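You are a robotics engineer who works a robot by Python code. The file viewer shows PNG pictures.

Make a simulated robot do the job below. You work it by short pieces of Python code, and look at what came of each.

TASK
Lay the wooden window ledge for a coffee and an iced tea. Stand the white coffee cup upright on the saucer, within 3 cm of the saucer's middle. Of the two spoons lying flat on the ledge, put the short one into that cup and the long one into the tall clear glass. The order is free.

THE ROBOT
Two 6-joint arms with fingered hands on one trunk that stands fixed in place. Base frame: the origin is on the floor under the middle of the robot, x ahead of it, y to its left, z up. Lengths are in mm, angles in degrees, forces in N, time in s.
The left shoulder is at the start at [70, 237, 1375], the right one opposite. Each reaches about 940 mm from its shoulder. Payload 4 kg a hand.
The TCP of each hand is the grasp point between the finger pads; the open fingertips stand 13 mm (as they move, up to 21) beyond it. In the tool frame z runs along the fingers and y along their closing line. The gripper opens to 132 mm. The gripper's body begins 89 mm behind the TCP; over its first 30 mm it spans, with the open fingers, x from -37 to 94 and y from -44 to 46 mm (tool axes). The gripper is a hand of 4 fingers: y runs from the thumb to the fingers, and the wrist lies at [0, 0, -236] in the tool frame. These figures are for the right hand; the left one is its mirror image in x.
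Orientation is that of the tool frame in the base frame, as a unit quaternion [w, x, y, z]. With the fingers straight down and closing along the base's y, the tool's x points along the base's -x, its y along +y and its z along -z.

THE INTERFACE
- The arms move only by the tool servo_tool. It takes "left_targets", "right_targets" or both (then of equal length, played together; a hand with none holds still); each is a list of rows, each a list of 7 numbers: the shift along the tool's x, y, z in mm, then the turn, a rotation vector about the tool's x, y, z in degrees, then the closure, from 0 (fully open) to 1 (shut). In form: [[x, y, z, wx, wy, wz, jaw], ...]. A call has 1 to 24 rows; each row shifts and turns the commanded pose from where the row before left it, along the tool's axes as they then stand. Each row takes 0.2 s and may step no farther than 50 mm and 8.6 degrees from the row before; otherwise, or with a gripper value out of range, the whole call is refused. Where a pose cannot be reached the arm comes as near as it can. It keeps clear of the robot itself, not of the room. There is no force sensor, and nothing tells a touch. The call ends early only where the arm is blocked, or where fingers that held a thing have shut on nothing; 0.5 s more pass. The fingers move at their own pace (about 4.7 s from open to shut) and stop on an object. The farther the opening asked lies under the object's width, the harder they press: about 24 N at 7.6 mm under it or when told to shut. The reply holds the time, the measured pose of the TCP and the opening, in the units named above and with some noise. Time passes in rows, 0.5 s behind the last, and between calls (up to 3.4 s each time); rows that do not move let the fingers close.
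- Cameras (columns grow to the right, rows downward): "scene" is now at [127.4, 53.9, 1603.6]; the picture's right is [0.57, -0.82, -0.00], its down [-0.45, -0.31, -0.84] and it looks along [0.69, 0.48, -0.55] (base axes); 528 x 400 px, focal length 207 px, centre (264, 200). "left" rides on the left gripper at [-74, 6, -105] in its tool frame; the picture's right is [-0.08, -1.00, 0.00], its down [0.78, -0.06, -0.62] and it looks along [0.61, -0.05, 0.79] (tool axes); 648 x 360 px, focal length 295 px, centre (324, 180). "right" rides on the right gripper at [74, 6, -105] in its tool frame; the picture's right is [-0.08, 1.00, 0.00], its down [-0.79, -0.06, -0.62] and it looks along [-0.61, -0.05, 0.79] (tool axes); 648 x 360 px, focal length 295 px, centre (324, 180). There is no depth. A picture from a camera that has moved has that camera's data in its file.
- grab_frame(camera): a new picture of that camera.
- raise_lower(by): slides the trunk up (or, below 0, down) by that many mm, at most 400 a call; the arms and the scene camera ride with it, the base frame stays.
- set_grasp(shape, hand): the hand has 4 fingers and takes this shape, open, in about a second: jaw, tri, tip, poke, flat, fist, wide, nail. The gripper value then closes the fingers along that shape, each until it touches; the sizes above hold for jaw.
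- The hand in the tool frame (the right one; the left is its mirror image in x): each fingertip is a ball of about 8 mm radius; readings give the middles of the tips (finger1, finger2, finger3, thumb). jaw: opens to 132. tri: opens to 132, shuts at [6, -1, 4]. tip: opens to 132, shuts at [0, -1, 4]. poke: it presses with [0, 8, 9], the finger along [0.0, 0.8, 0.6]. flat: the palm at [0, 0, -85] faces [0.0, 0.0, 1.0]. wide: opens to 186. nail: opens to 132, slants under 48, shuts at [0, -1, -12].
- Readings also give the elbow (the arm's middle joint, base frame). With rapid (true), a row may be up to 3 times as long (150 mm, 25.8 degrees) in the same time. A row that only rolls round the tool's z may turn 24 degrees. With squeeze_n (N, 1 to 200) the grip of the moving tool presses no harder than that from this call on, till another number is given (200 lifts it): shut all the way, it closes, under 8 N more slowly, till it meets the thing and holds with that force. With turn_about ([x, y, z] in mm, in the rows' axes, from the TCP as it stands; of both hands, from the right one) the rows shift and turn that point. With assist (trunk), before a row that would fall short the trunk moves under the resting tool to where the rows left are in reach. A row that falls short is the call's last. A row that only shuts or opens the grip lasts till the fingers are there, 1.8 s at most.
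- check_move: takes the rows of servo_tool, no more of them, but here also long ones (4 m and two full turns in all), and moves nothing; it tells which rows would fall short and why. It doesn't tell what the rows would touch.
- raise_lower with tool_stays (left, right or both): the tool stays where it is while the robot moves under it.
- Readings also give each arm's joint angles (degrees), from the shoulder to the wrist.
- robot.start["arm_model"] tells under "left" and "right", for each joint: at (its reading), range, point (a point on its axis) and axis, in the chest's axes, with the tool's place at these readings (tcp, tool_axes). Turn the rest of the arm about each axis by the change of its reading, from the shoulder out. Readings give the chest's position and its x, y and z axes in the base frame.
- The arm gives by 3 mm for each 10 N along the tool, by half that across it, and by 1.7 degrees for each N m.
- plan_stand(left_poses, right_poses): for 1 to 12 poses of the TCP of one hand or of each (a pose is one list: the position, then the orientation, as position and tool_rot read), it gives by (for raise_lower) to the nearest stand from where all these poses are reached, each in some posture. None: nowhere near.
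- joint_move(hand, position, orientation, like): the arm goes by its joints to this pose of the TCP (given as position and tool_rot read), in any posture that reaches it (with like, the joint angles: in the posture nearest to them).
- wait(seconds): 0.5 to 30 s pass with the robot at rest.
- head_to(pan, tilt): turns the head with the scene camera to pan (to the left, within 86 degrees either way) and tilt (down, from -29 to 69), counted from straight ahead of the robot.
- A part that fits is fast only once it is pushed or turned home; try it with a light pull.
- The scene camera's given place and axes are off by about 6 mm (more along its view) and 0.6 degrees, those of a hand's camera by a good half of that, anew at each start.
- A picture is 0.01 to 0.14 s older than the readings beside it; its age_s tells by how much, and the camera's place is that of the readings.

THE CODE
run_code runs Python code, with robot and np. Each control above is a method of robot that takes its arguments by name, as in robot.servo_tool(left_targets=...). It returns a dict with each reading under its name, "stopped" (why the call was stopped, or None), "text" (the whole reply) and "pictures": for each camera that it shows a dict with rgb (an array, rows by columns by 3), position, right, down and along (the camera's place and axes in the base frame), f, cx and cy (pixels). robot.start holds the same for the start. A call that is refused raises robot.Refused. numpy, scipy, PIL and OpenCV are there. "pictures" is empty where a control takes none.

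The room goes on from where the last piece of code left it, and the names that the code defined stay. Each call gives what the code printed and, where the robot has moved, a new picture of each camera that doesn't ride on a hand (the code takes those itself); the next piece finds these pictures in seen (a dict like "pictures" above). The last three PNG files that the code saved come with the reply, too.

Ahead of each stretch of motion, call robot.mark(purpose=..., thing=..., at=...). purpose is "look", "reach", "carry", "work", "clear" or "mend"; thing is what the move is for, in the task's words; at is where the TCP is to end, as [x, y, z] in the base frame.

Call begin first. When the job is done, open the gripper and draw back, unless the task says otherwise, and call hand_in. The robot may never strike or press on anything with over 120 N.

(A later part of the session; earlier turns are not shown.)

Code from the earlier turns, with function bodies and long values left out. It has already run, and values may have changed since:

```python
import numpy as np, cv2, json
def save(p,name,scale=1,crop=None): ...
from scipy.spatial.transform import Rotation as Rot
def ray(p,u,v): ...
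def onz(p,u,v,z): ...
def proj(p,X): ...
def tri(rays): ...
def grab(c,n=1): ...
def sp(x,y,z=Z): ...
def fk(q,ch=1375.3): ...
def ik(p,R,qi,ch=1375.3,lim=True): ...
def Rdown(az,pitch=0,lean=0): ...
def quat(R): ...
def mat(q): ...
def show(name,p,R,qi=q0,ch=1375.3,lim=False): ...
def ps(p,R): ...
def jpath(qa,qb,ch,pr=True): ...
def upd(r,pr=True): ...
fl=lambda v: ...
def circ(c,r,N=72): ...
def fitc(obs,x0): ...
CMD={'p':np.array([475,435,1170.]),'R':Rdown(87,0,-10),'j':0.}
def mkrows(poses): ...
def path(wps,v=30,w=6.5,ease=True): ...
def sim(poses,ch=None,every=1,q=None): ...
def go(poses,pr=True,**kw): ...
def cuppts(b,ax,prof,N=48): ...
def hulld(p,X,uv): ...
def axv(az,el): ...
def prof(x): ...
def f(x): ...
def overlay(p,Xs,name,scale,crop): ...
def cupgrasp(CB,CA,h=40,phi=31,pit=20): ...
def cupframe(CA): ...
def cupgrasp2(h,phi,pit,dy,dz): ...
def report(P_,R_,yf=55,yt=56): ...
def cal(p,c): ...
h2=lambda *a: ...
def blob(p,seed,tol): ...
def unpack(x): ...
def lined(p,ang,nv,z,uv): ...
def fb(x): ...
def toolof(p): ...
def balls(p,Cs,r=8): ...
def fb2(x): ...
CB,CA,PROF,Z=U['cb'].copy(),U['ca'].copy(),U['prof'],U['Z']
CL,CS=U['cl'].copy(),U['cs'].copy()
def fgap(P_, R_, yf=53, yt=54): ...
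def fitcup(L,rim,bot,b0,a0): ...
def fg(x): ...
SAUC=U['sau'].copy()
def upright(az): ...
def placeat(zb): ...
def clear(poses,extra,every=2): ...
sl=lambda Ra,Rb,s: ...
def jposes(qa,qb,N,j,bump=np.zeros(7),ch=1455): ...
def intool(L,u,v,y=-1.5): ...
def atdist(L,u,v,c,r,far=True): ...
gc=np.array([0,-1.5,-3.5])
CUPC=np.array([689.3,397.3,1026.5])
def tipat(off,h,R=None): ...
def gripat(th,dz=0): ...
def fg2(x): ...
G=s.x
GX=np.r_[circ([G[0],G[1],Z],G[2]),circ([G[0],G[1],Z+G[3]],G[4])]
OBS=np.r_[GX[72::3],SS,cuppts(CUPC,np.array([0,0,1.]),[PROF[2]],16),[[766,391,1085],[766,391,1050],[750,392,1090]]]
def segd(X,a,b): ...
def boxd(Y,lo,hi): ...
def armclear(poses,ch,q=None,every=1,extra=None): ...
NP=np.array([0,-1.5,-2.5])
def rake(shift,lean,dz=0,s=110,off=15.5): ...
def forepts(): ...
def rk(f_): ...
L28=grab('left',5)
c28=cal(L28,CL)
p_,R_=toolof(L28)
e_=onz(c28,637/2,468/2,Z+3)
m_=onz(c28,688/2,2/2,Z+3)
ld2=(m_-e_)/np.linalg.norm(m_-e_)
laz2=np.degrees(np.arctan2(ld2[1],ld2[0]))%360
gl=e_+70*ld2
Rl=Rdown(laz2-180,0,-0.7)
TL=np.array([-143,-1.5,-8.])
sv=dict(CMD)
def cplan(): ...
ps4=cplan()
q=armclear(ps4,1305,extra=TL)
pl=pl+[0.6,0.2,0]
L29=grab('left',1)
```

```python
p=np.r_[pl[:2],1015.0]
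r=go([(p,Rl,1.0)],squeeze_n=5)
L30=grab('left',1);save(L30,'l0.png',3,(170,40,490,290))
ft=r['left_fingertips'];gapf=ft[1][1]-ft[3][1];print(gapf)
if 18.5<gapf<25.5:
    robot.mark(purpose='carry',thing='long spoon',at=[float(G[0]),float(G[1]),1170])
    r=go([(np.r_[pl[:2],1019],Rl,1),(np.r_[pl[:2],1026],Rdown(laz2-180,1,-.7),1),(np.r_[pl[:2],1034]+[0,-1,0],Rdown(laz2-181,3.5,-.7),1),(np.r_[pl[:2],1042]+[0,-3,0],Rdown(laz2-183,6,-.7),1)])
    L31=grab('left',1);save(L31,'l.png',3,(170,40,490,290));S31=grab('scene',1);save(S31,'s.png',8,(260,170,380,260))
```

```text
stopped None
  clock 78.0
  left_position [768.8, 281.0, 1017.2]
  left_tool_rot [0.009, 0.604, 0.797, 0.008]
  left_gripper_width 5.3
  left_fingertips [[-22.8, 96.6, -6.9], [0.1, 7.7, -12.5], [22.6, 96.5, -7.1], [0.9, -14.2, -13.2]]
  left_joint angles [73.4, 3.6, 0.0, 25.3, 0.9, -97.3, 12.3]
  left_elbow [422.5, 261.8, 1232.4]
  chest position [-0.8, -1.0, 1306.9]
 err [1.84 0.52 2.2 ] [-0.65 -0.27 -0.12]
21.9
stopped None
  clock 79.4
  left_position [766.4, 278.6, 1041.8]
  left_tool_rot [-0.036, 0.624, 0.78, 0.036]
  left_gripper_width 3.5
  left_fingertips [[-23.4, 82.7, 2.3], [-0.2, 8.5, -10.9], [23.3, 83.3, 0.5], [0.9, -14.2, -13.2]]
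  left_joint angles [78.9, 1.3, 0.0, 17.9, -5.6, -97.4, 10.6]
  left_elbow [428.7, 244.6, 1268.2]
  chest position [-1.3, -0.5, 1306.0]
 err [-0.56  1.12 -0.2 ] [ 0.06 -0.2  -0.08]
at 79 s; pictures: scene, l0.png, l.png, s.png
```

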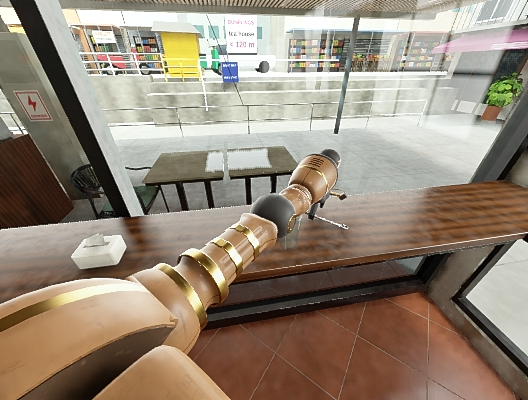

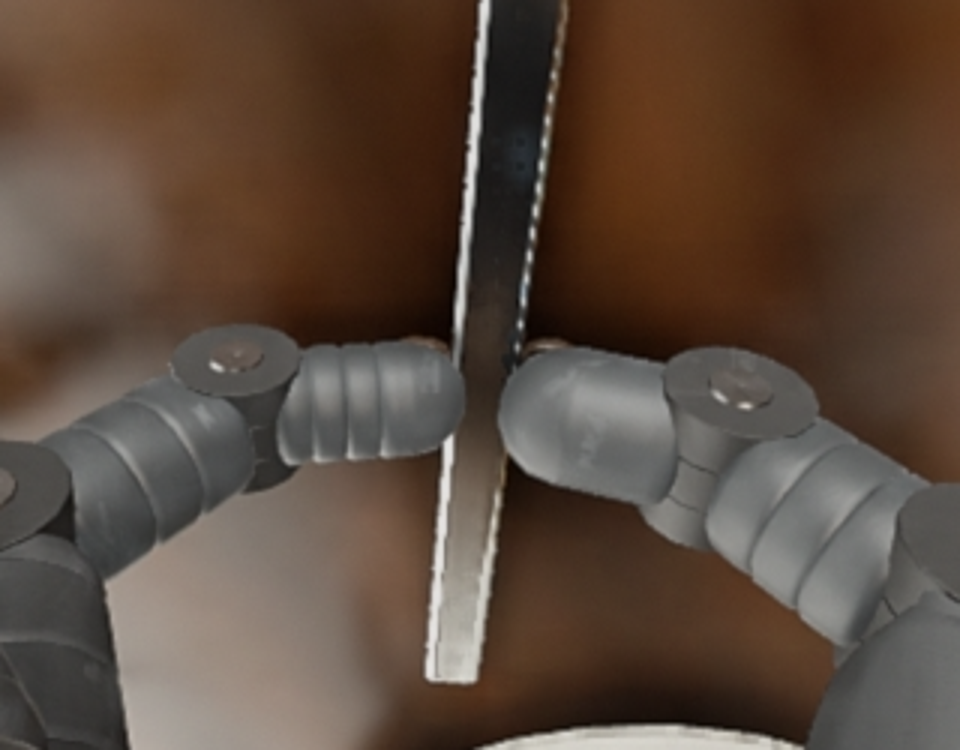

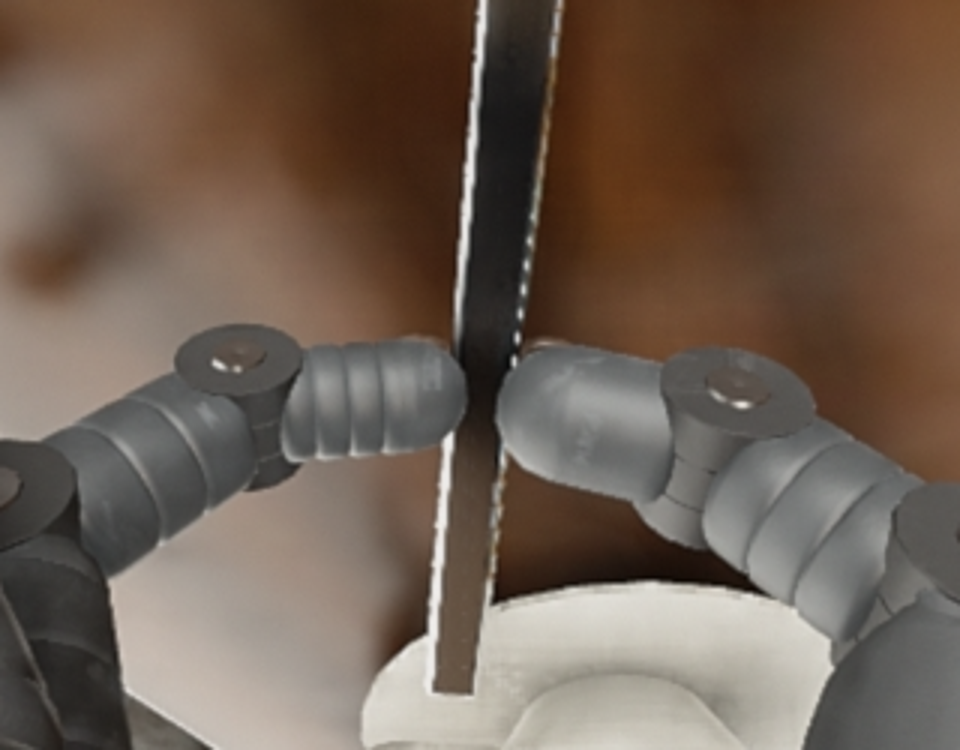

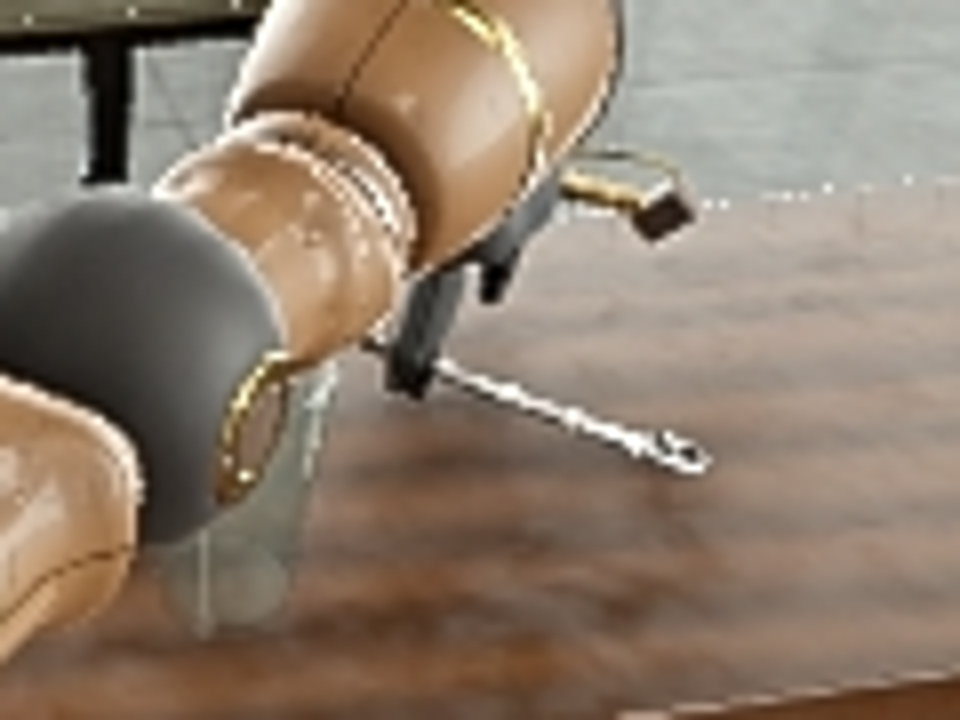

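```python
def cplan():
    return path([([768,258,1069],Rdown(84,18),1),([775,240,1101],Rdown(58,32),1),([785,236,1135],Rdown(34,50),1),([785,240,1170],Rdown(21,70),1),([748,253,1255],Rdown(14,80),1),([665,275,1314],Rdown(8,82),1),([G[0]+12,G[1]+2,1315],Rdown(5,82),1)],v=28,w=7.5)
ps4=cplan();print(len(ps4))
armclear(ps4,1305,extra=TL,every=4)
t=robot.check_move(left_targets=mkrows(ps4[:24]))['text'];print(t)
if t.startswith('every'):
    r=go(ps4)
    L32=grab('left',1);S32=grab('scene',1);p_,R_=toolof(L32)
    save(L32,'l.png',2);overlay(cal(S32,CS),np.r_[GX,[p_+R_@TL]],'s.png',6,(200,130,380,280))
```

```text
25
0 [ 767.  274. 1047.] [ 78.   0.   0.  21.  -8. -99.   8.] e0.0 fore 46 hand 48 n 845 zmin 1049 el [ 427.  239. 1260.] [ 789.  133. 1035.] 
4 [ 770.  250. 1081.] [  69.   -7.    0.   41.  -26. -104.  -17.] e0.0 fore 54 hand 63 n 801 zmin 1074 el [ 413.  194. 1208.] [ 733.  120. 1032.] 
8 [ 779.  238. 1112.] [ 57. -12.   0.  65. -38. -97. -45.] e0.0 fore 69 hand 55 n 751 zmin 1097 el [ 381.  163. 1140.] [ 703.  148. 1030.] 
12 [ 785.  237. 1146.] [ 43. -14.   0.  87. -38. -78. -67.] e0.0 fore 73 hand 49 n 711 zmin 1116 el [ 331.  152. 1073.] [ 712.  197. 1030.] 
16 [ 770.  246. 1217.] [ 36. -11.   0. 103. -27. -64. -80.] e0.0 fore 69 hand 39 n 716 zmin 1148 el [ 303.  171. 1039.] [ 728.  235. 1081.] 
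20 [ 698.  267. 1303.] [ 36.  -3.   0. 121. -12. -76. -88.] e0.0 fore 107 hand 76 n 688 zmin 1222 el [ 307.  218. 1036.] [ 669.  263. 1162.] 
24 [ 609.  288. 1315.] [ 31.  14.   0. 138.   4. -87. -78.] e0.0 fore 159 hand 103 n 647 zmin 1233 el [ 277.  325. 1025.] [ 581.  287. 1175.] 
every row is in reach
left fingertips at the last pose, as now bent (base frame): [[630.0, 203.0, 1292.0], [613.0, 276.0, 1316.0], [636.0, 203.0, 1337.0], [609.0, 298.0, 1316.0]]
stopped None
  clock 86.1
  left_position [610.1, 289.6, 1316.1]
  left_tool_rot [-0.028, 0.754, 0.032, 0.656]
  left_gripper_width 3.3
  left_fingertips [[-23.4, 82.7, 2.3], [-0.2, 8.5, -10.9], [22.6, 82.1, 0.7], [0.4, -12.9, -13.0]]
  left_joint angles [31.3, 15.1, 0.0, 138.0, 4.8, -87.3, -77.9]
  left_elbow [276.5, 329.8, 1023.8]
  chest position [0.1, 0.2, 1304.8]
 err [1.33 1.53 1.1 ] [-0.12  0.05  0.03]
at 86 s; pictures: scene, l.png, s.png
```

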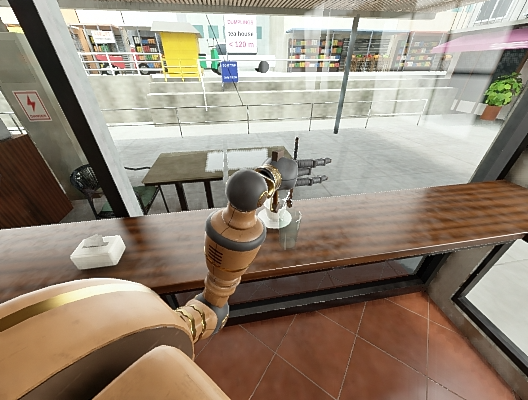

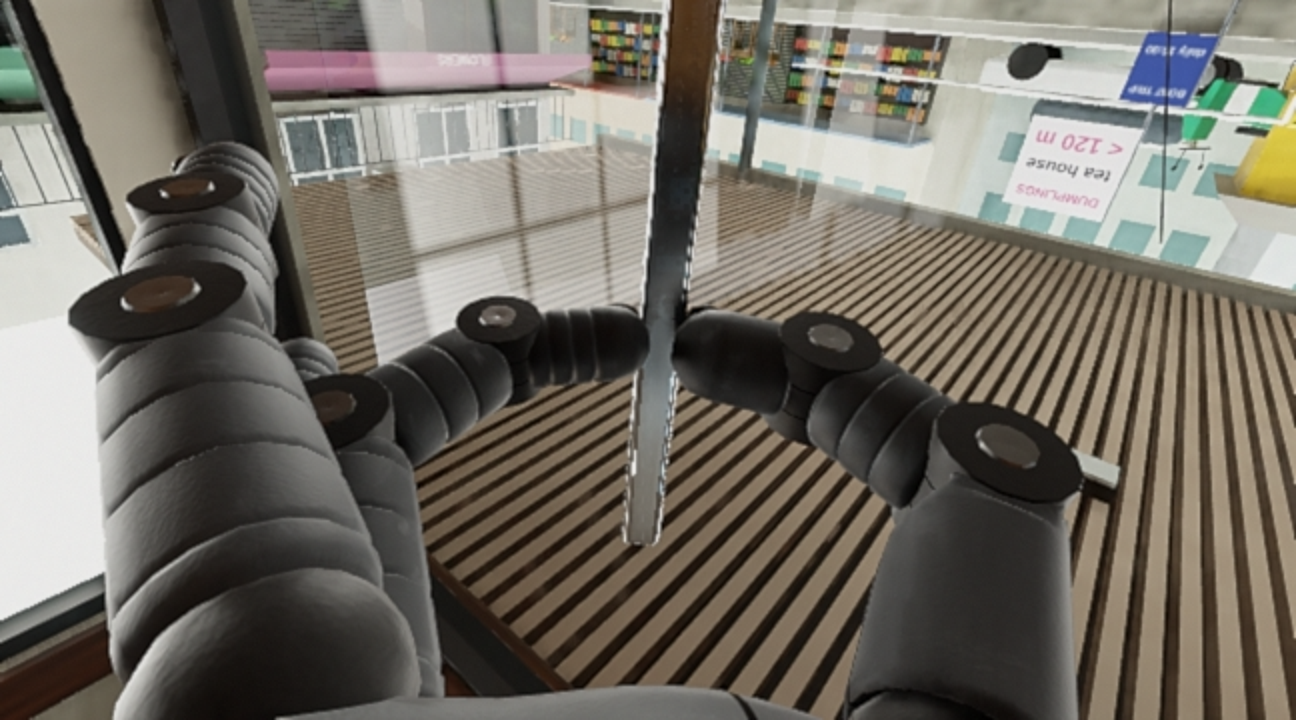

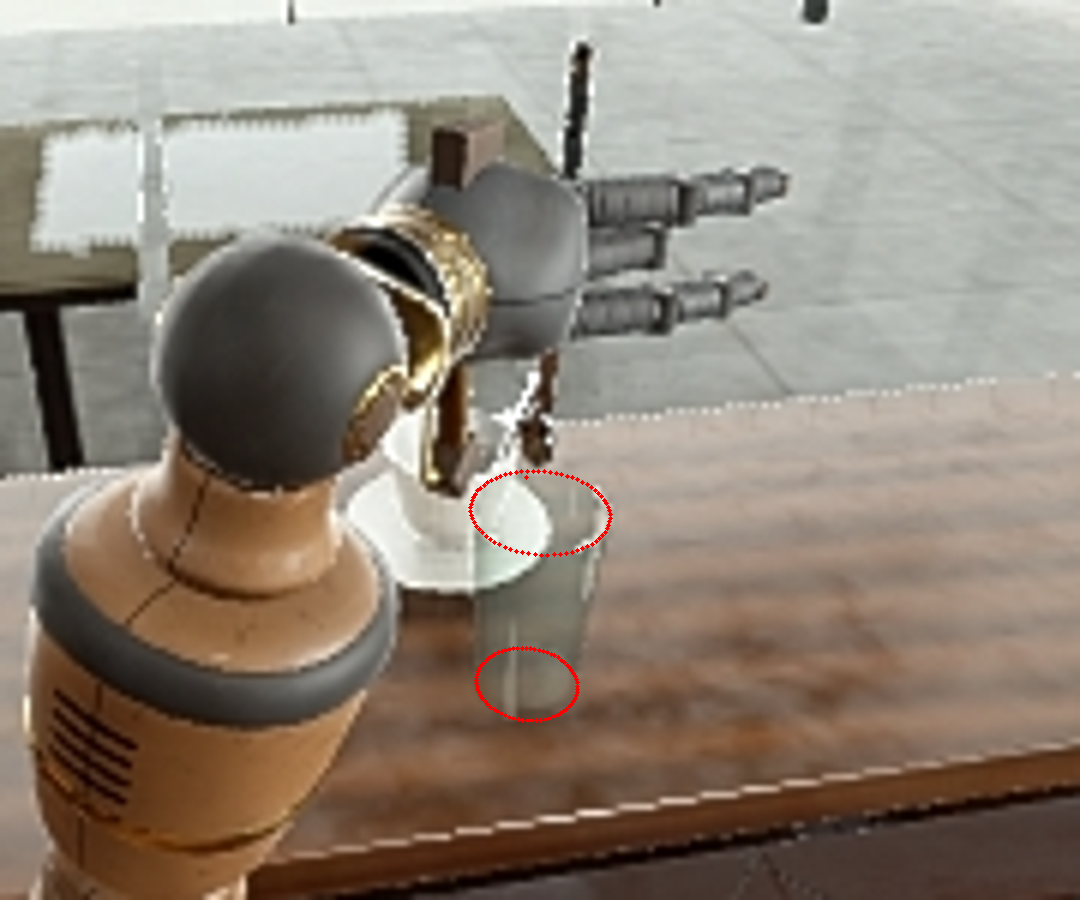

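```python
L32=grab('left',4);S32=grab('scene',4);p_,R_=toolof(L32)
o,d=intool(L30,170+452/3,40+682/3);e0=o+d*(-5.5-o[2])/d[2];re_=np.linalg.norm(e0-gc)
e1=atdist(L32,641/2,545/2,gc,re_)
piv=np.degrees(np.arctan2(*(e0-gc)[[2,0]])-np.arctan2(*(e1-gc)[[2,0]]));print(e0,e1,piv)
TL2=gc+Rot.from_euler('y',piv,degrees=True).apply(np.array([e0[0]-213,-0.7,-7]));tipw=p_+R_@TL2
o,d=ray(cal(S32,CS),200+537/6,130+463/6);print('tip',tipw,'scene',o+d*(tipw[2]-o[2])/d[2],'glass',G[:2])
Rv=CMD['R'].copy();off=G[:2]-(tipw[:2]+[2,0]);print(off)
if np.linalg.norm(off)<20:
    b=CMD['p'][:2]+off;a=CMD['p'][:2].copy()
    ps_=[(np.r_[a+(b-a)*f_,z],Rv,1) for f_,z in [(.3,1312),(.75,1303),(1,1290),(1,1274),(1,1258),(1,1245)]]
    r=go(ps_)
    L33=grab('left',1);S33=grab('scene',1);p_,R_=toolof(L33)
    save(L33,'l.png',1);overlay(cal(S33,CS),np.r_[GX[::3],[p_+R_@TL2]],'s.png',8,(225,150,345,270))
```

```text
[72.71 -2.48 -5.5 ] [72.53 -2.41 -9.12] 2.8538307748574403
tip [ 585.87  288.59 1175.78] scene [ 592.87  288.01 1175.78] glass [596.77 286.07]
[ 8.9  -2.51]
stopped None
  clock 87.7
  left_position [617.0, 285.5, 1246.0]
  left_tool_rot [-0.029, 0.754, 0.032, 0.656]
  left_gripper_width 3.1
  left_fingertips [[-23.5, 82.2, 2.7], [-0.2, 8.5, -10.9], [22.6, 82.1, 0.7], [-1.1, -14.1, -12.3]]
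  left_joint angles [19.0, 13.1, 0.0, 136.8, 1.2, -74.1, -78.1]
  left_elbow [212.2, 316.9, 985.2]
  chest position [-0.0, -0.2, 1304.8]
 err [-0.67 -0.06  1.  ] [-0.04  0.05  0.11]
at 88 s; pictures: scene, l.png, s.png
```

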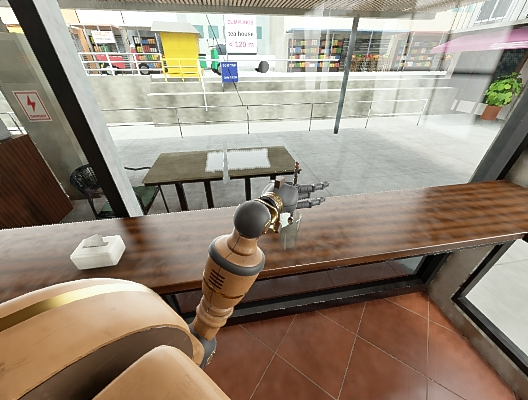

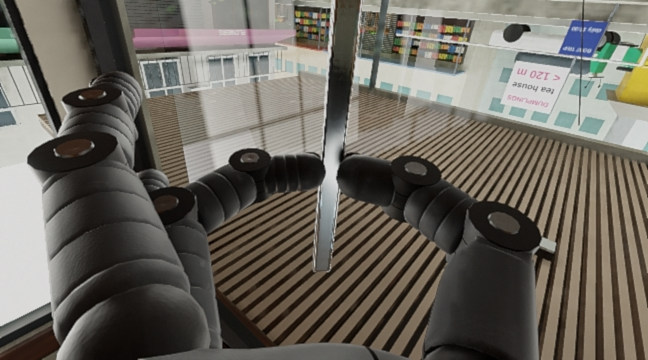

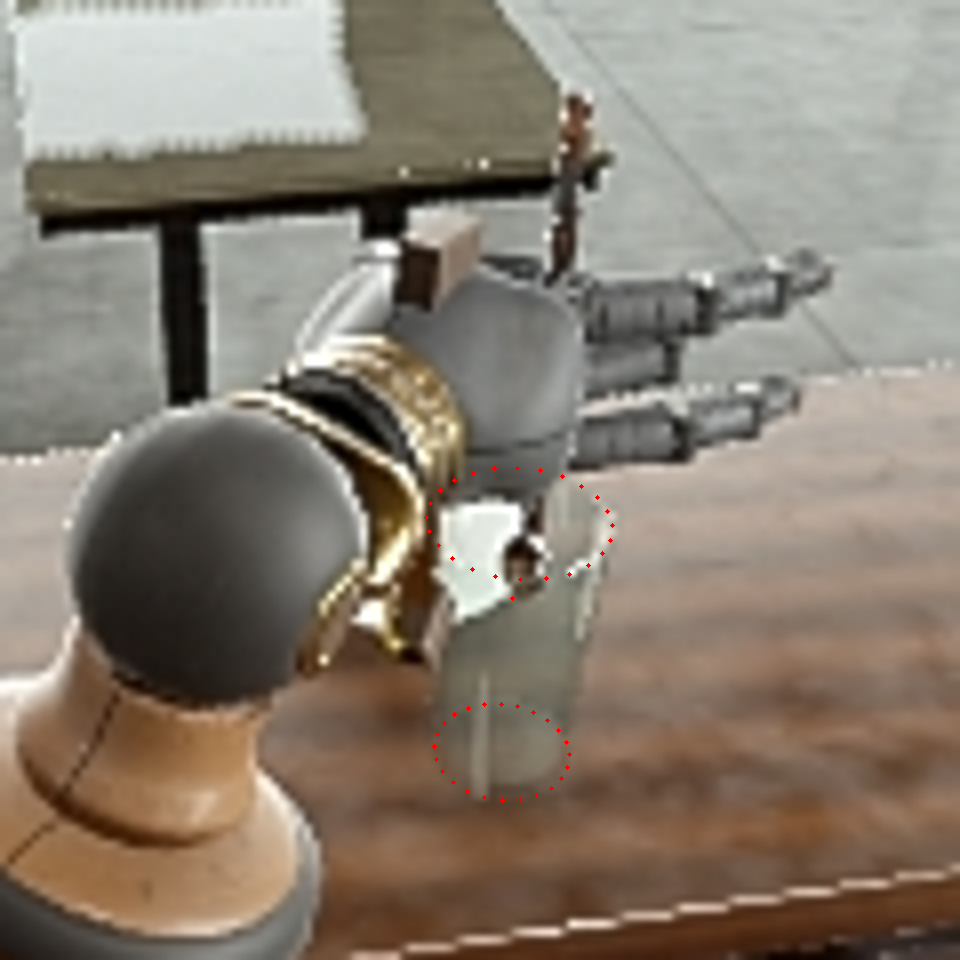

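```python
b=CMD['p'][:2]+[1,0]
ps_=[(np.r_[b,z],Rv,1) for z in (1237,1222,1206,1191,1179,1171,1166.5)]
t=robot.check_move(left_targets=mkrows(ps_))['text'];print(t)
if t.startswith('every'):
    r=go(ps_)
    L34=grab('left',1);S34=grab('scene',2);p_,R_=toolof(L34)
    overlay(cal(L34,CL),GX[72:],'l.png',2,(0,0,648,360));overlay(cal(S34,CS),np.r_[GX[::3],[p_+R_@TL2]],'s.png',8,(225,150,345,270))
```

```text
every row is in reach
left fingertips at the last pose, as now bent (base frame): [[625.0, 204.0, 1143.0], [609.0, 277.0, 1168.0], [631.0, 204.0, 1189.0], [606.0, 299.0, 1168.0]]
stopped None
  clock 90.1
  left_position [618.6, 286.1, 1167.8]
  left_tool_rot [-0.029, 0.754, 0.032, 0.656]
  left_gripper_width 3.1
  left_fingertips [[-23.5, 82.2, 2.7], [-0.2, 8.5, -10.9], [22.6, 82.1, 0.7], [-1.1, -14.1, -12.3]]
  left_joint angles [6.9, 11.7, 0.0, 133.4, -2.1, -59.1, -77.0]
  left_elbow [142.3, 307.8, 960.0]
  chest position [-0.1, -0.2, 1304.8]
 err [-0.07  0.54  1.3 ] [-0.04  0.05  0.11]
at 90 s; pictures: scene, l.png, s.png
```

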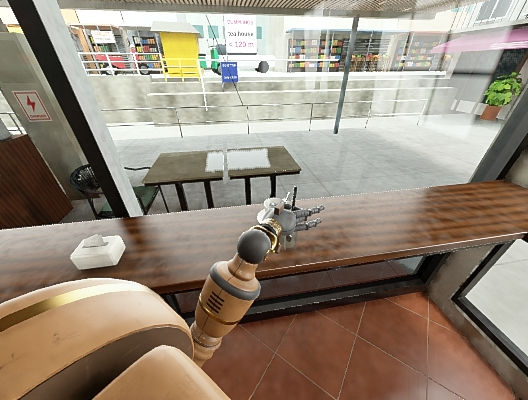

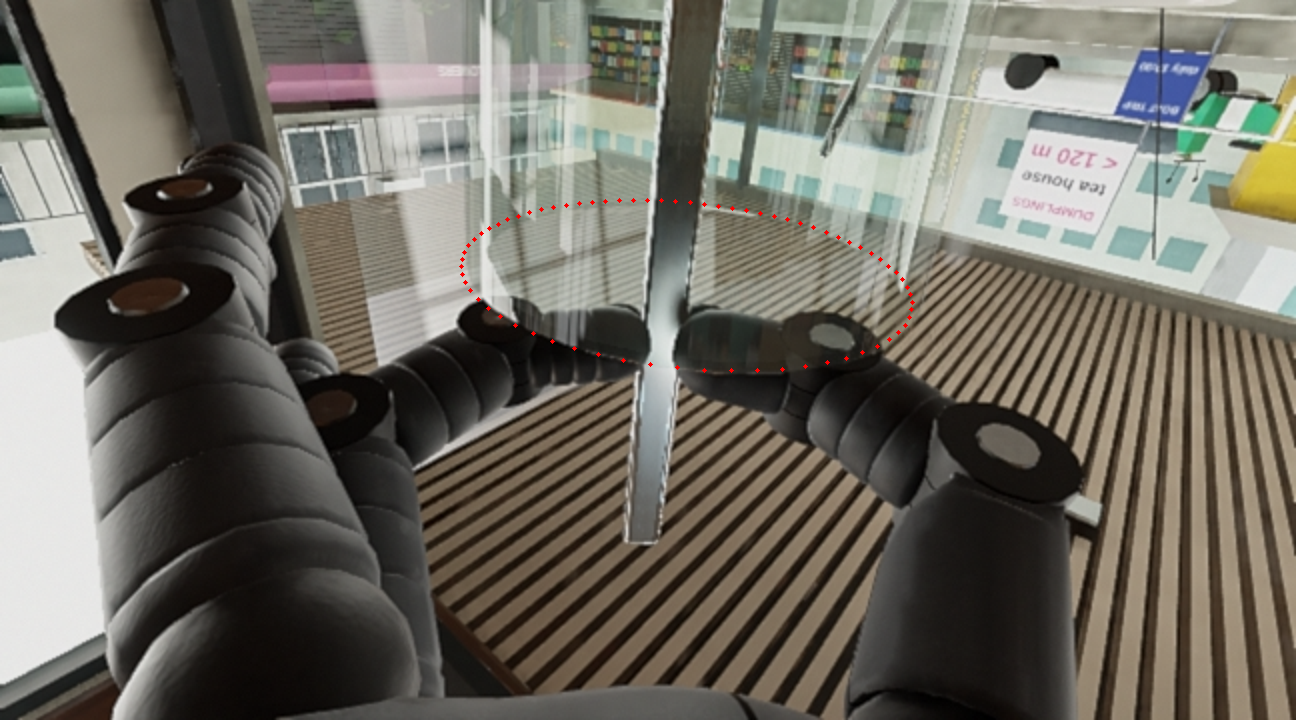

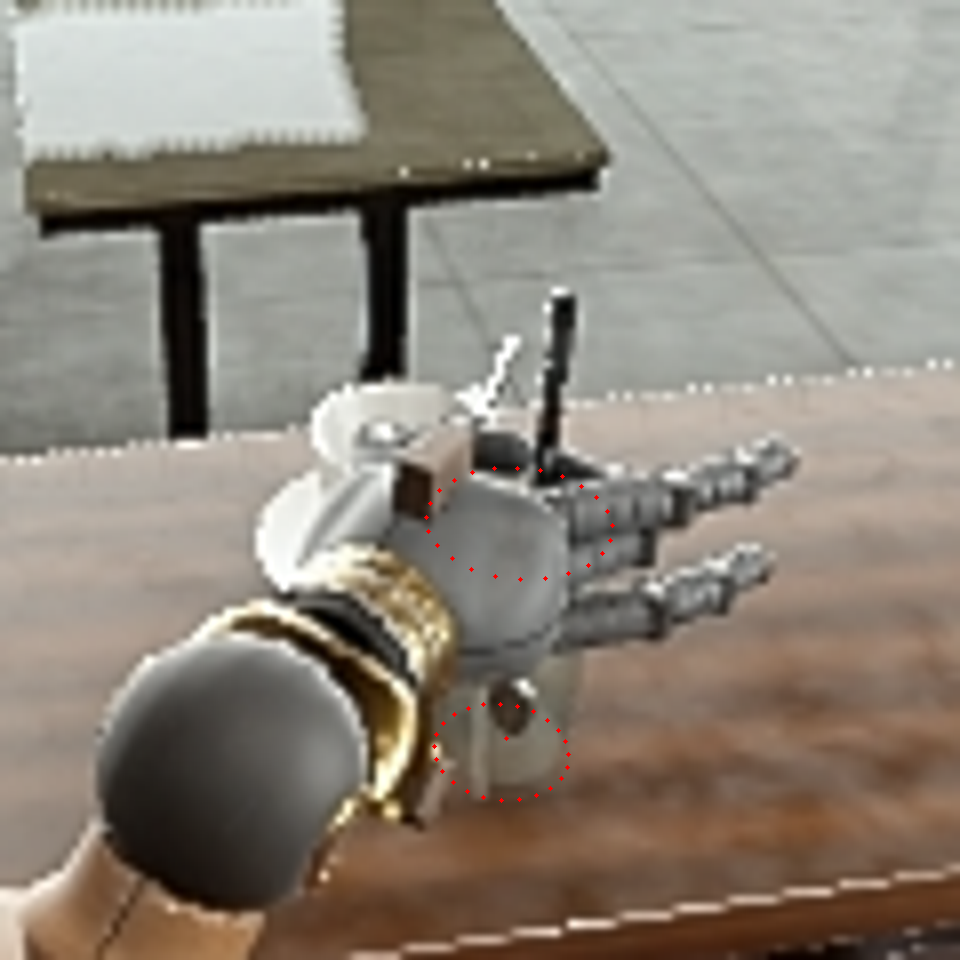

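```python
p=np.r_[b+[2,0.5],1163.5]
r=go([(p,Rv,1)],pr=False)
robot.mark(purpose='clear',thing='long spoon',at=[520,270,1265])
r=go([(p,Rv,0.6)])
L35=grab('left',1);S35=grab('scene',1)
save(L35,'l.png',2);save(S35,'s.png',8,(225,150,345,270))
ps_=path([(p-30*Rv[:,2]+[0,0,14],Rv,.6),([560,280,1220],Rdown(-8,80),.6),([520,270,1265],Rdown(-35,78),.6)],v=22,w=7)
armclear(ps_,1305);print(robot.check_move(left_targets=mkrows(ps_))['text'])
```

```text
err [ 0.23  0.14 -0.1 ] [-0.03 -0.03  0.11]
stopped None
  clock 92.2
  left_position [621.7, 287.7, 1162.3]
  left_tool_rot [-0.029, 0.753, 0.033, 0.656]
  left_gripper_width 51.9
  left_fingertips [[-23.3, 102.3, -12.1], [-0.6, 34.0, -7.4], [23.0, 102.0, -12.2], [-0.2, -36.2, -8.1]]
  left_joint angles [6.7, 11.7, 0.0, 132.9, -2.1, -58.3, -76.9]
  left_elbow [139.9, 307.5, 961.5]
  chest position [0.3, -0.2, 1304.8]
 err [ 1.03  1.64 -1.2 ] [0.04 0.12 0.02]
0 [ 611.  285. 1168.] [  6.  12.   0. 135.  -2. -60. -77.] e0.0 fore 151 hand 6 n 647 zmin 1086 el [138. 309. 960.]  
1 [ 593.  284. 1180.] [  5.  13.   0. 139.  -2. -63. -76.] e0.0 fore 171 hand 6 n 633 zmin 1098 el [134. 315. 960.]  
2 [ 579.  282. 1195.] [  5.  24.   0. 142.   6. -65. -69.] e0.0 fore 191 hand 21 n 629 zmin 1115 el [132. 383. 982.]  
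3 [ 566.  281. 1213.] [  5.  41.   0. 144.  15. -63. -58.] e0.0 fore 210 hand 41 n 627 zmin 1134 el [ 125.  470. 1037.]  
4 [ 554.  279. 1227.] [  2.  64.   0. 144.  20. -51. -39.] e0.0 fore 227 hand 59 n 626 zmin 1149 el [ 105.  559. 1149.]  BAD
5 [ 543.  277. 1240.] [ -5.  90.   0. 144.  11. -38. -10.] e9.8 fore 235 hand 77 n 626 zmin 1163 el [ 101.  595. 1303.]  BAD
6 [ 533.  274. 1251.] [ -1.  90.   0. 143.  23. -33. -20.] e25.3 fore 240 hand 94 n 625 zmin 1175 el [ 101.  595. 1305.]  BAD
7 [ 524.  272. 1261.] [  4.  90.   0. 139.  45. -27. -40.] e37.0 fore 245 hand 107 n 624 zmin 1186 el [ 101.  595. 1308.]  BAD
8 [ 520.  270. 1265.] [  6.  90.   0. 136.  62. -24. -57.] e40.7 fore 247 hand 111 n 624 zmin 1191 el [ 101.  595. 1309.]  BAD
left hand would fall short: row 5, 7, 8, 9 (row 5: joint 3 at its end (1 is at the shoulder); short by 11.0 mm and 3.0 degrees; the last pose is in reach with the trunk moved by -200.0 mm; with assist the robot looks for a place from which the rows are in reach)
left fingertips at the last pose, as now bent (base frame): [[449.0, 196.0, 1245.0], [495.0, 247.0, 1266.0], [456.0, 191.0, 1290.0], [534.0, 305.0, 1267.0]]
at 92 s; pictures: scene, l.png, s.png
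```

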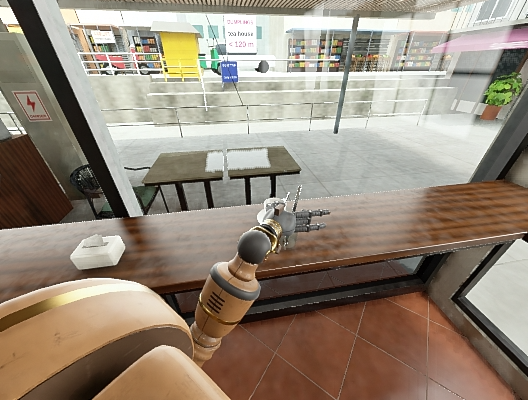

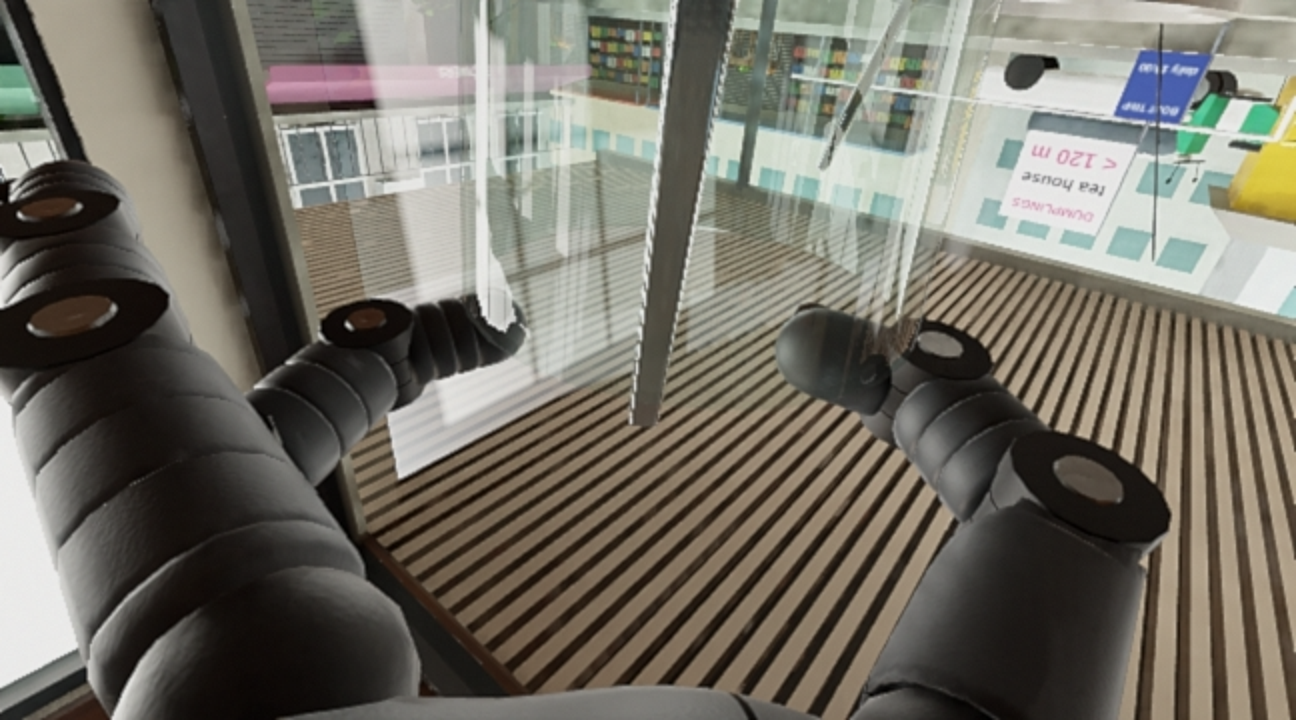

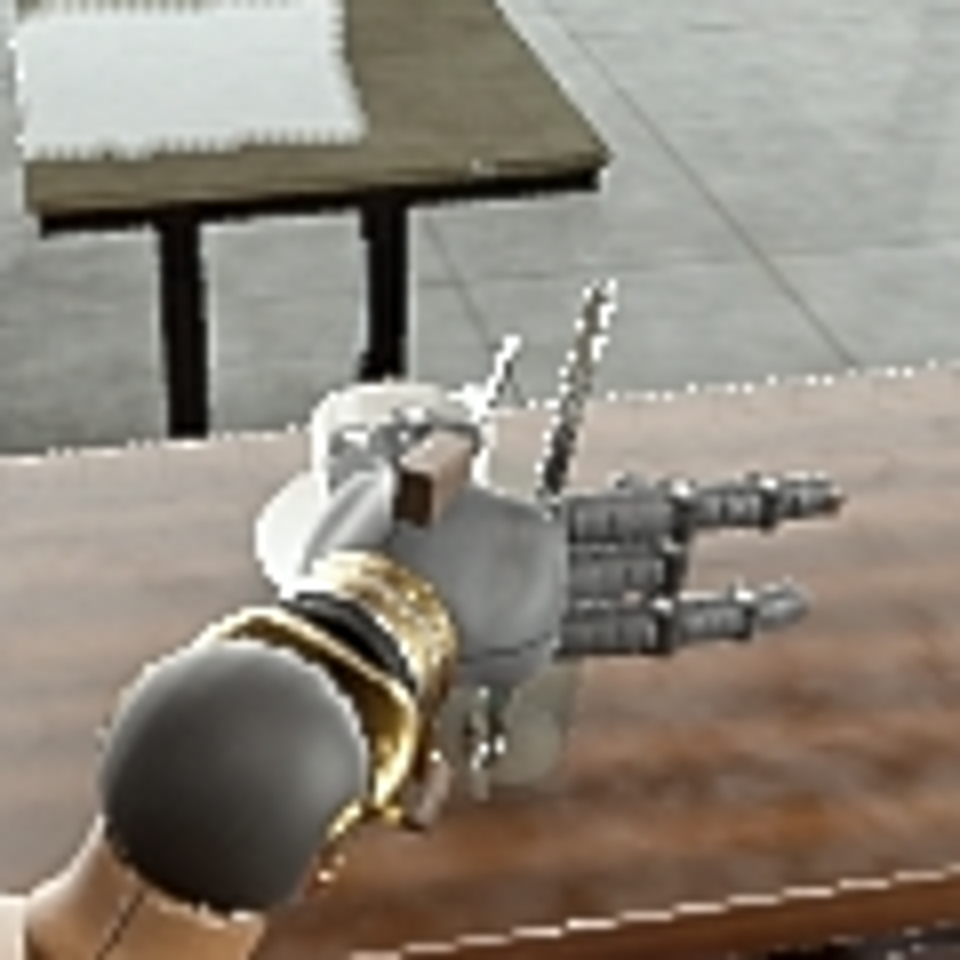

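```python
ps_=path([(p-20*Rv[:,2]+[0,0,22],Rv,.6),([592,268,1235],Rdown(0,82),.6),([575,185,1275],Rdown(-20,82),.6),([520,95,1290],Rdown(-48,82),.6)],v=28,w=7)
ps_=[(a,R,.6 if i<3 else 0.) for i,(a,R,j) in enumerate(ps_)]
OBS=np.r_[OBS,np.linspace([628,287,1144],[664,288,1228],5)]
armclear(ps_,1305);t=robot.check_move(left_targets=mkrows(ps_))['text'];print(t)
if t.startswith('every'):
    robot.mark(purpose='clear',thing='long spoon',at=[520,95,1290])
    r=go(ps_)
    S36=grab('scene',4)
    save(S36,'s0.png',10,(235,170,335,270))
    overlay(cal(S36,CS),np.r_[GX[::3],circ(SAUC[:3],SAUC[3])[::2],cuppts(CUPC,np.array([0,0,1.]),[PROF[0],PROF[2]],24)],'s.png',10,(235,170,335,270))
```

```text
0 [ 611.  286. 1173.] [  7.  12.   0. 135.  -2. -61. -77.] e0.0 fore 152 hand 5 n 647 zmin 1091 el [142. 311. 961.]  
1 [ 599.  283. 1195.] [  8.  14.   0. 138.  -0. -65. -76.] e0.0 fore 171 hand 18 n 638 zmin 1113 el [152. 322. 966.]  
2 [ 595.  275. 1222.] [ 12.  16.   0. 140.   4. -70. -76.] e0.0 fore 187 hand 46 n 633 zmin 1140 el [173. 335. 975.]  
3 [ 590.  263. 1241.] [ 15.  18.   0. 141.   9. -73. -76.] e0.0 fore 196 hand 68 n 627 zmin 1159 el [188. 348. 985.]  
4 [ 586.  242. 1255.] [ 17.  20.   0. 142.  16. -74. -77.] e0.0 fore 200 hand 75 n 617 zmin 1173 el [201. 357. 992.]  
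5 [ 582.  216. 1266.] [ 20.  18.   0. 142.  21. -76. -81.] e0.0 fore 183 hand 73 n 603 zmin 1184 el [215. 345. 994.]  
6 [ 576.  190. 1274.] [ 22.  15.   0. 142.  26. -78. -84.] e0.0 fore 181 hand 78 n 589 zmin 1192 el [226. 332. 996.]  
7 [ 569.  168. 1279.] [ 23.  16.   0. 142.  33. -78. -85.] e0.0 fore 179 hand 92 n 575 zmin 1197 el [ 232.  337. 1000.]  
8 [ 558.  146. 1284.] [ 24.  17.   0. 141.  41. -78. -87.] e0.0 fore 178 hand 111 n 559 zmin 1202 el [ 237.  342. 1005.]  
9 [ 544.  125. 1288.] [ 25.  17.   0. 141.  47. -78. -89.] e0.0 fore 177 hand 129 n 542 zmin 1206 el [ 241.  344. 1007.]  
10 [ 528.  105. 1290.] [ 25.  17.   0. 141.  54. -78. -91.] e0.0 fore 175 hand 142 n 522 zmin 1208 el [ 244.  341. 1008.]  
11 [ 520.   95. 1290.] [ 25.  16.   0. 140.  57. -79. -93.] e0.0 fore 174 hand 148 n 511 zmin 1208 el [ 246.  338. 1008.]  
every row is in reach
left fingertips at the last pose, as now bent (base frame): [[434.0, 38.0, 1269.0], [490.0, 78.0, 1291.0], [439.0, 34.0, 1314.0], [541.0, 126.0, 1291.0]]
stopped None
  clock 95.0
  left_position [520.0, 96.3, 1289.2]
  left_tool_rot [0.267, 0.688, -0.306, 0.601]
  left_gripper_width 130.6
  left_fingertips [[-23.3, 102.3, -12.1], [-0.6, 73.2, 4.7], [22.4, 100.2, -11.0], [0.3, -75.8, 2.7]]
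  left_joint angles [25.1, 16.7, 0.0, 140.6, 57.0, -77.9, -92.6]
  left_elbow [246.0, 340.4, 1010.5]
  chest position [0.1, -0.3, 1304.8]
 err [ 0.   1.3 -0.8] [0.07 0.27 0.01]
at 95 s; pictures: scene, s0.png, s.png
```

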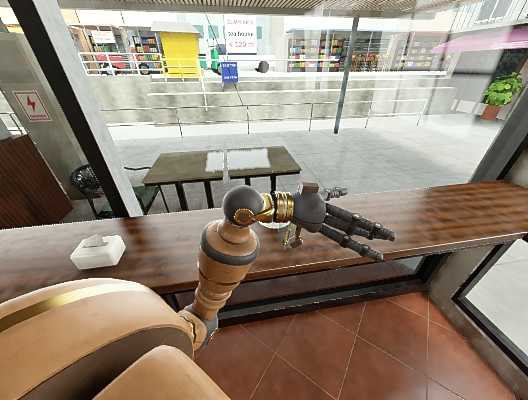

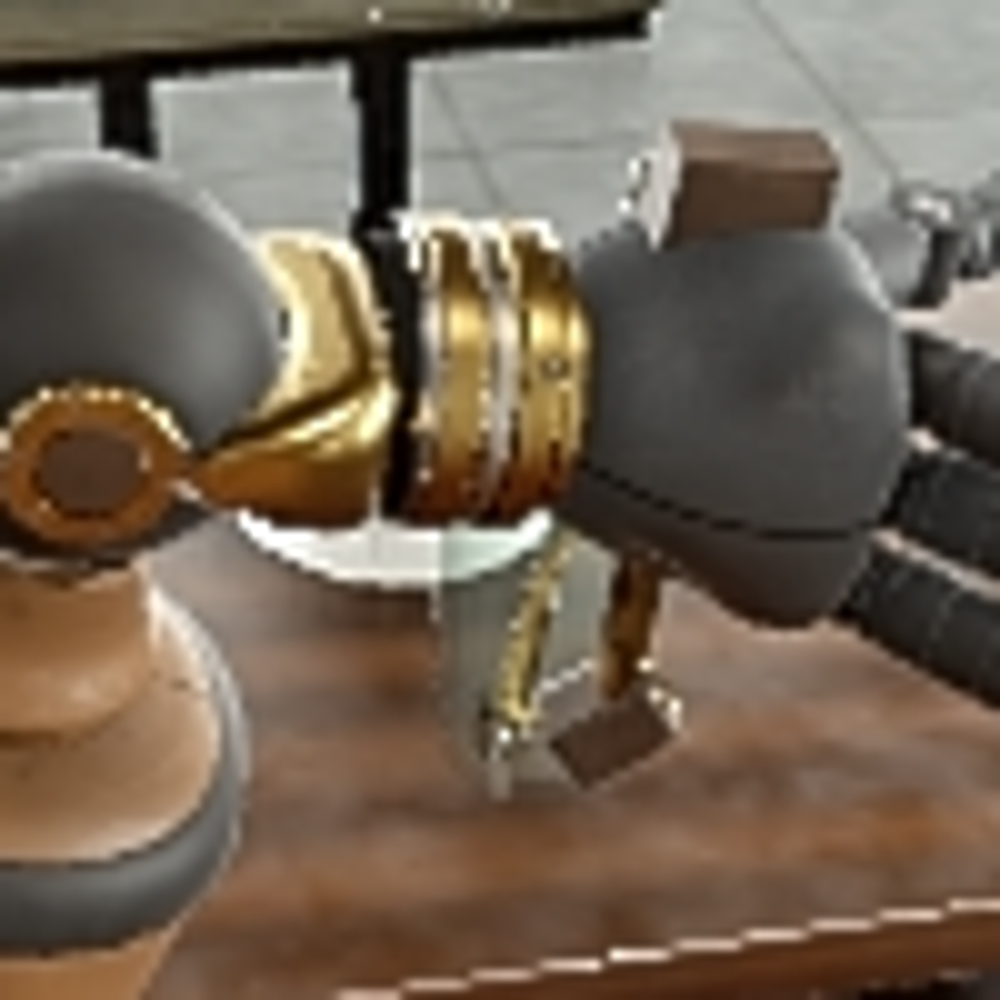

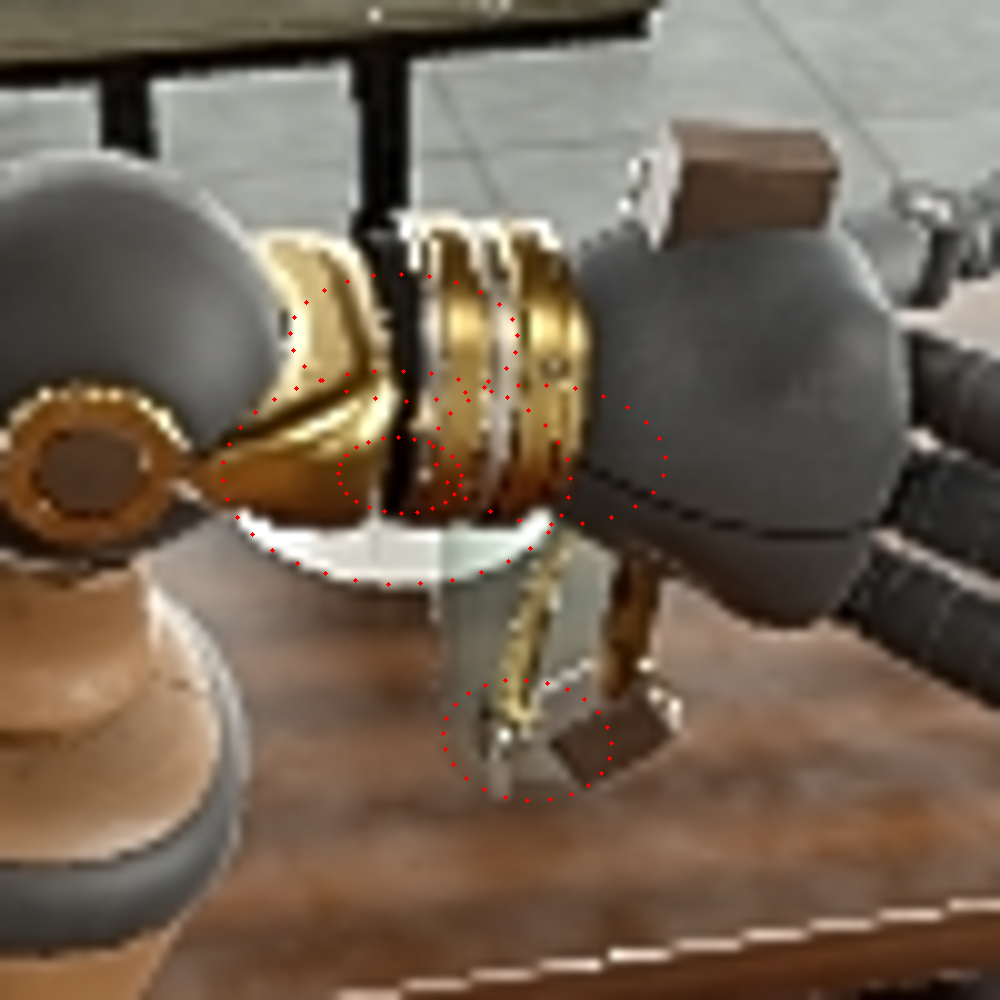

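```python
robot.mark(purpose='clear',thing='long spoon',at=[520,95,1440])
r=upd(robot.raise_lower(by=150),pr=False);print(r['stopped'])
S37=grab('scene',4)
save(S37,'s0.png',10,(235,190,335,290))
overlay(cal(S37,CS),np.r_[GX[::3],circ(SAUC[:3],SAUC[3])[::2],cuppts(CUPC,np.array([0,0,1.]),[PROF[0],PROF[2]],24)],'s.png',10,(235,190,335,290))
```

```text
None
at 97 s; pictures: scene, s0.png, s.png
```

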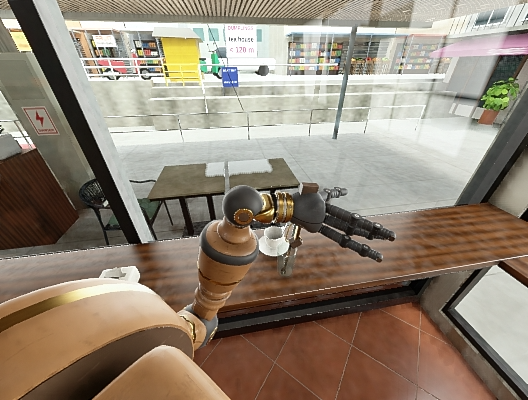

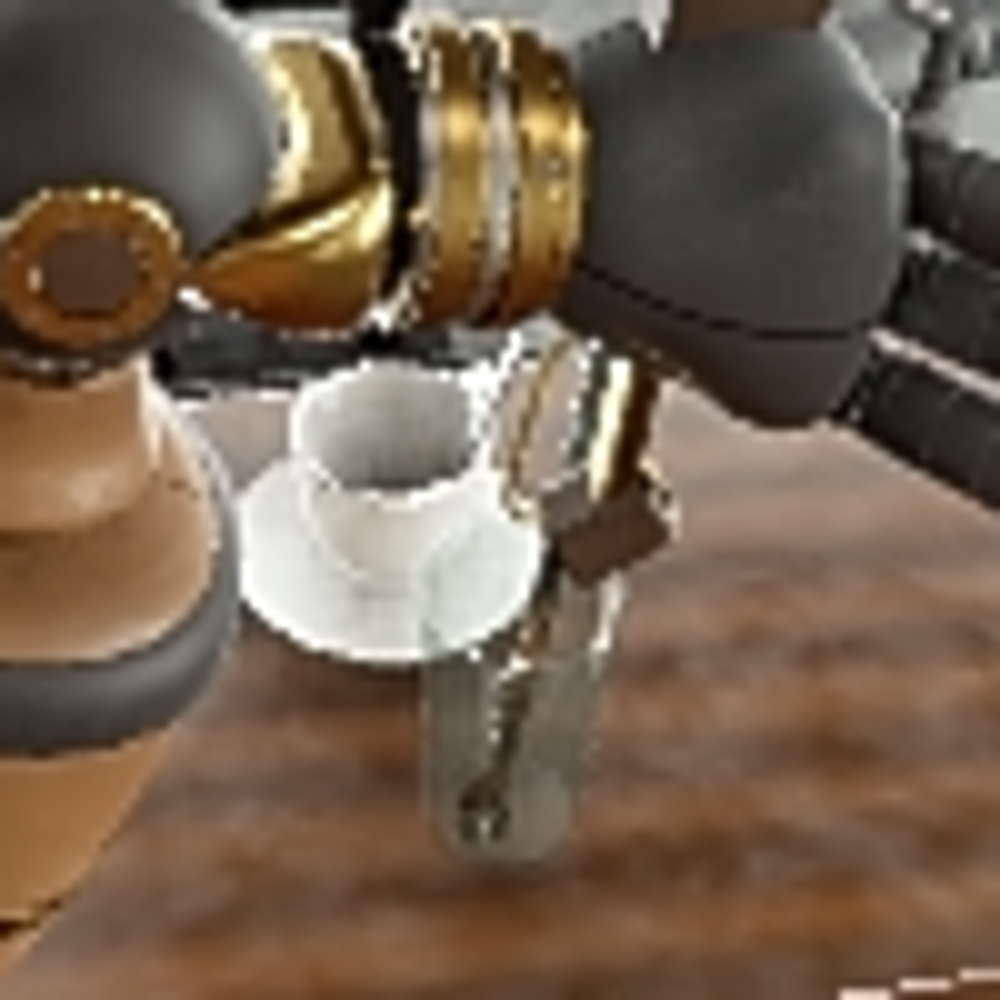

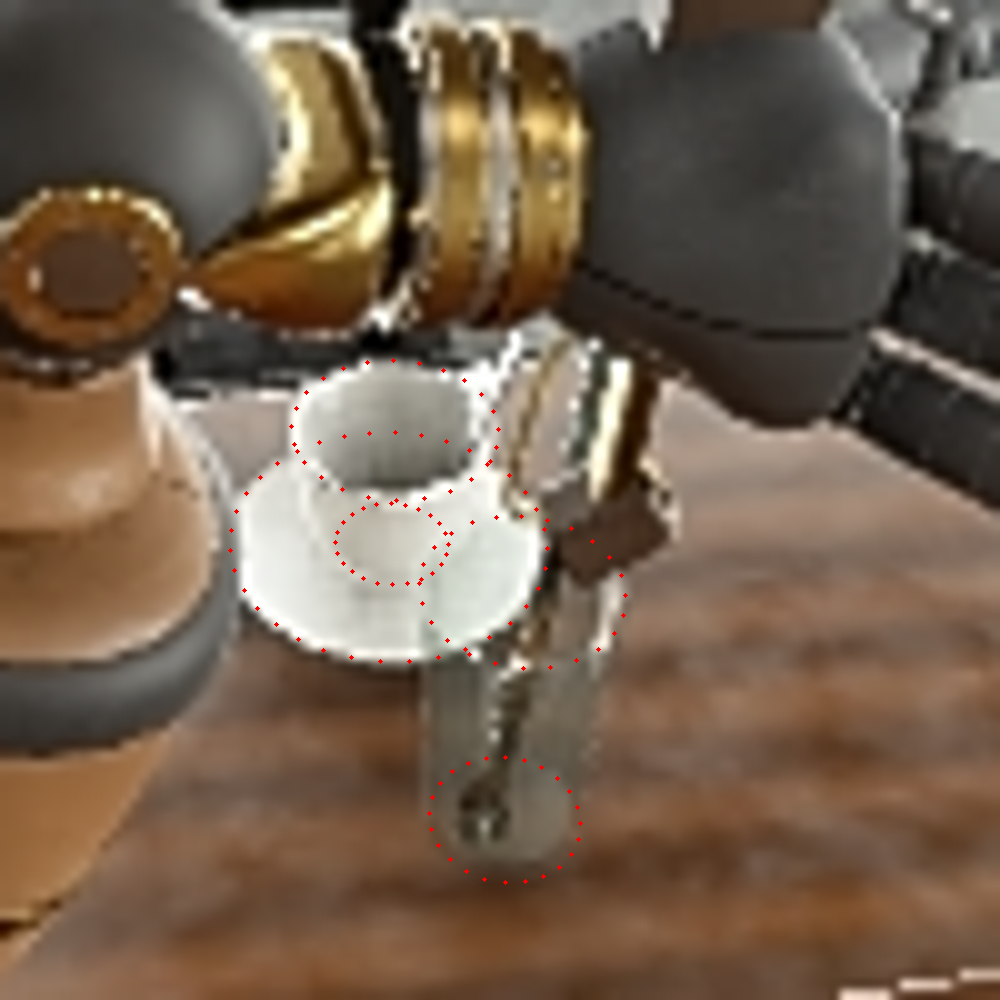

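Request:
hand_in()

```text
Handed in.
```

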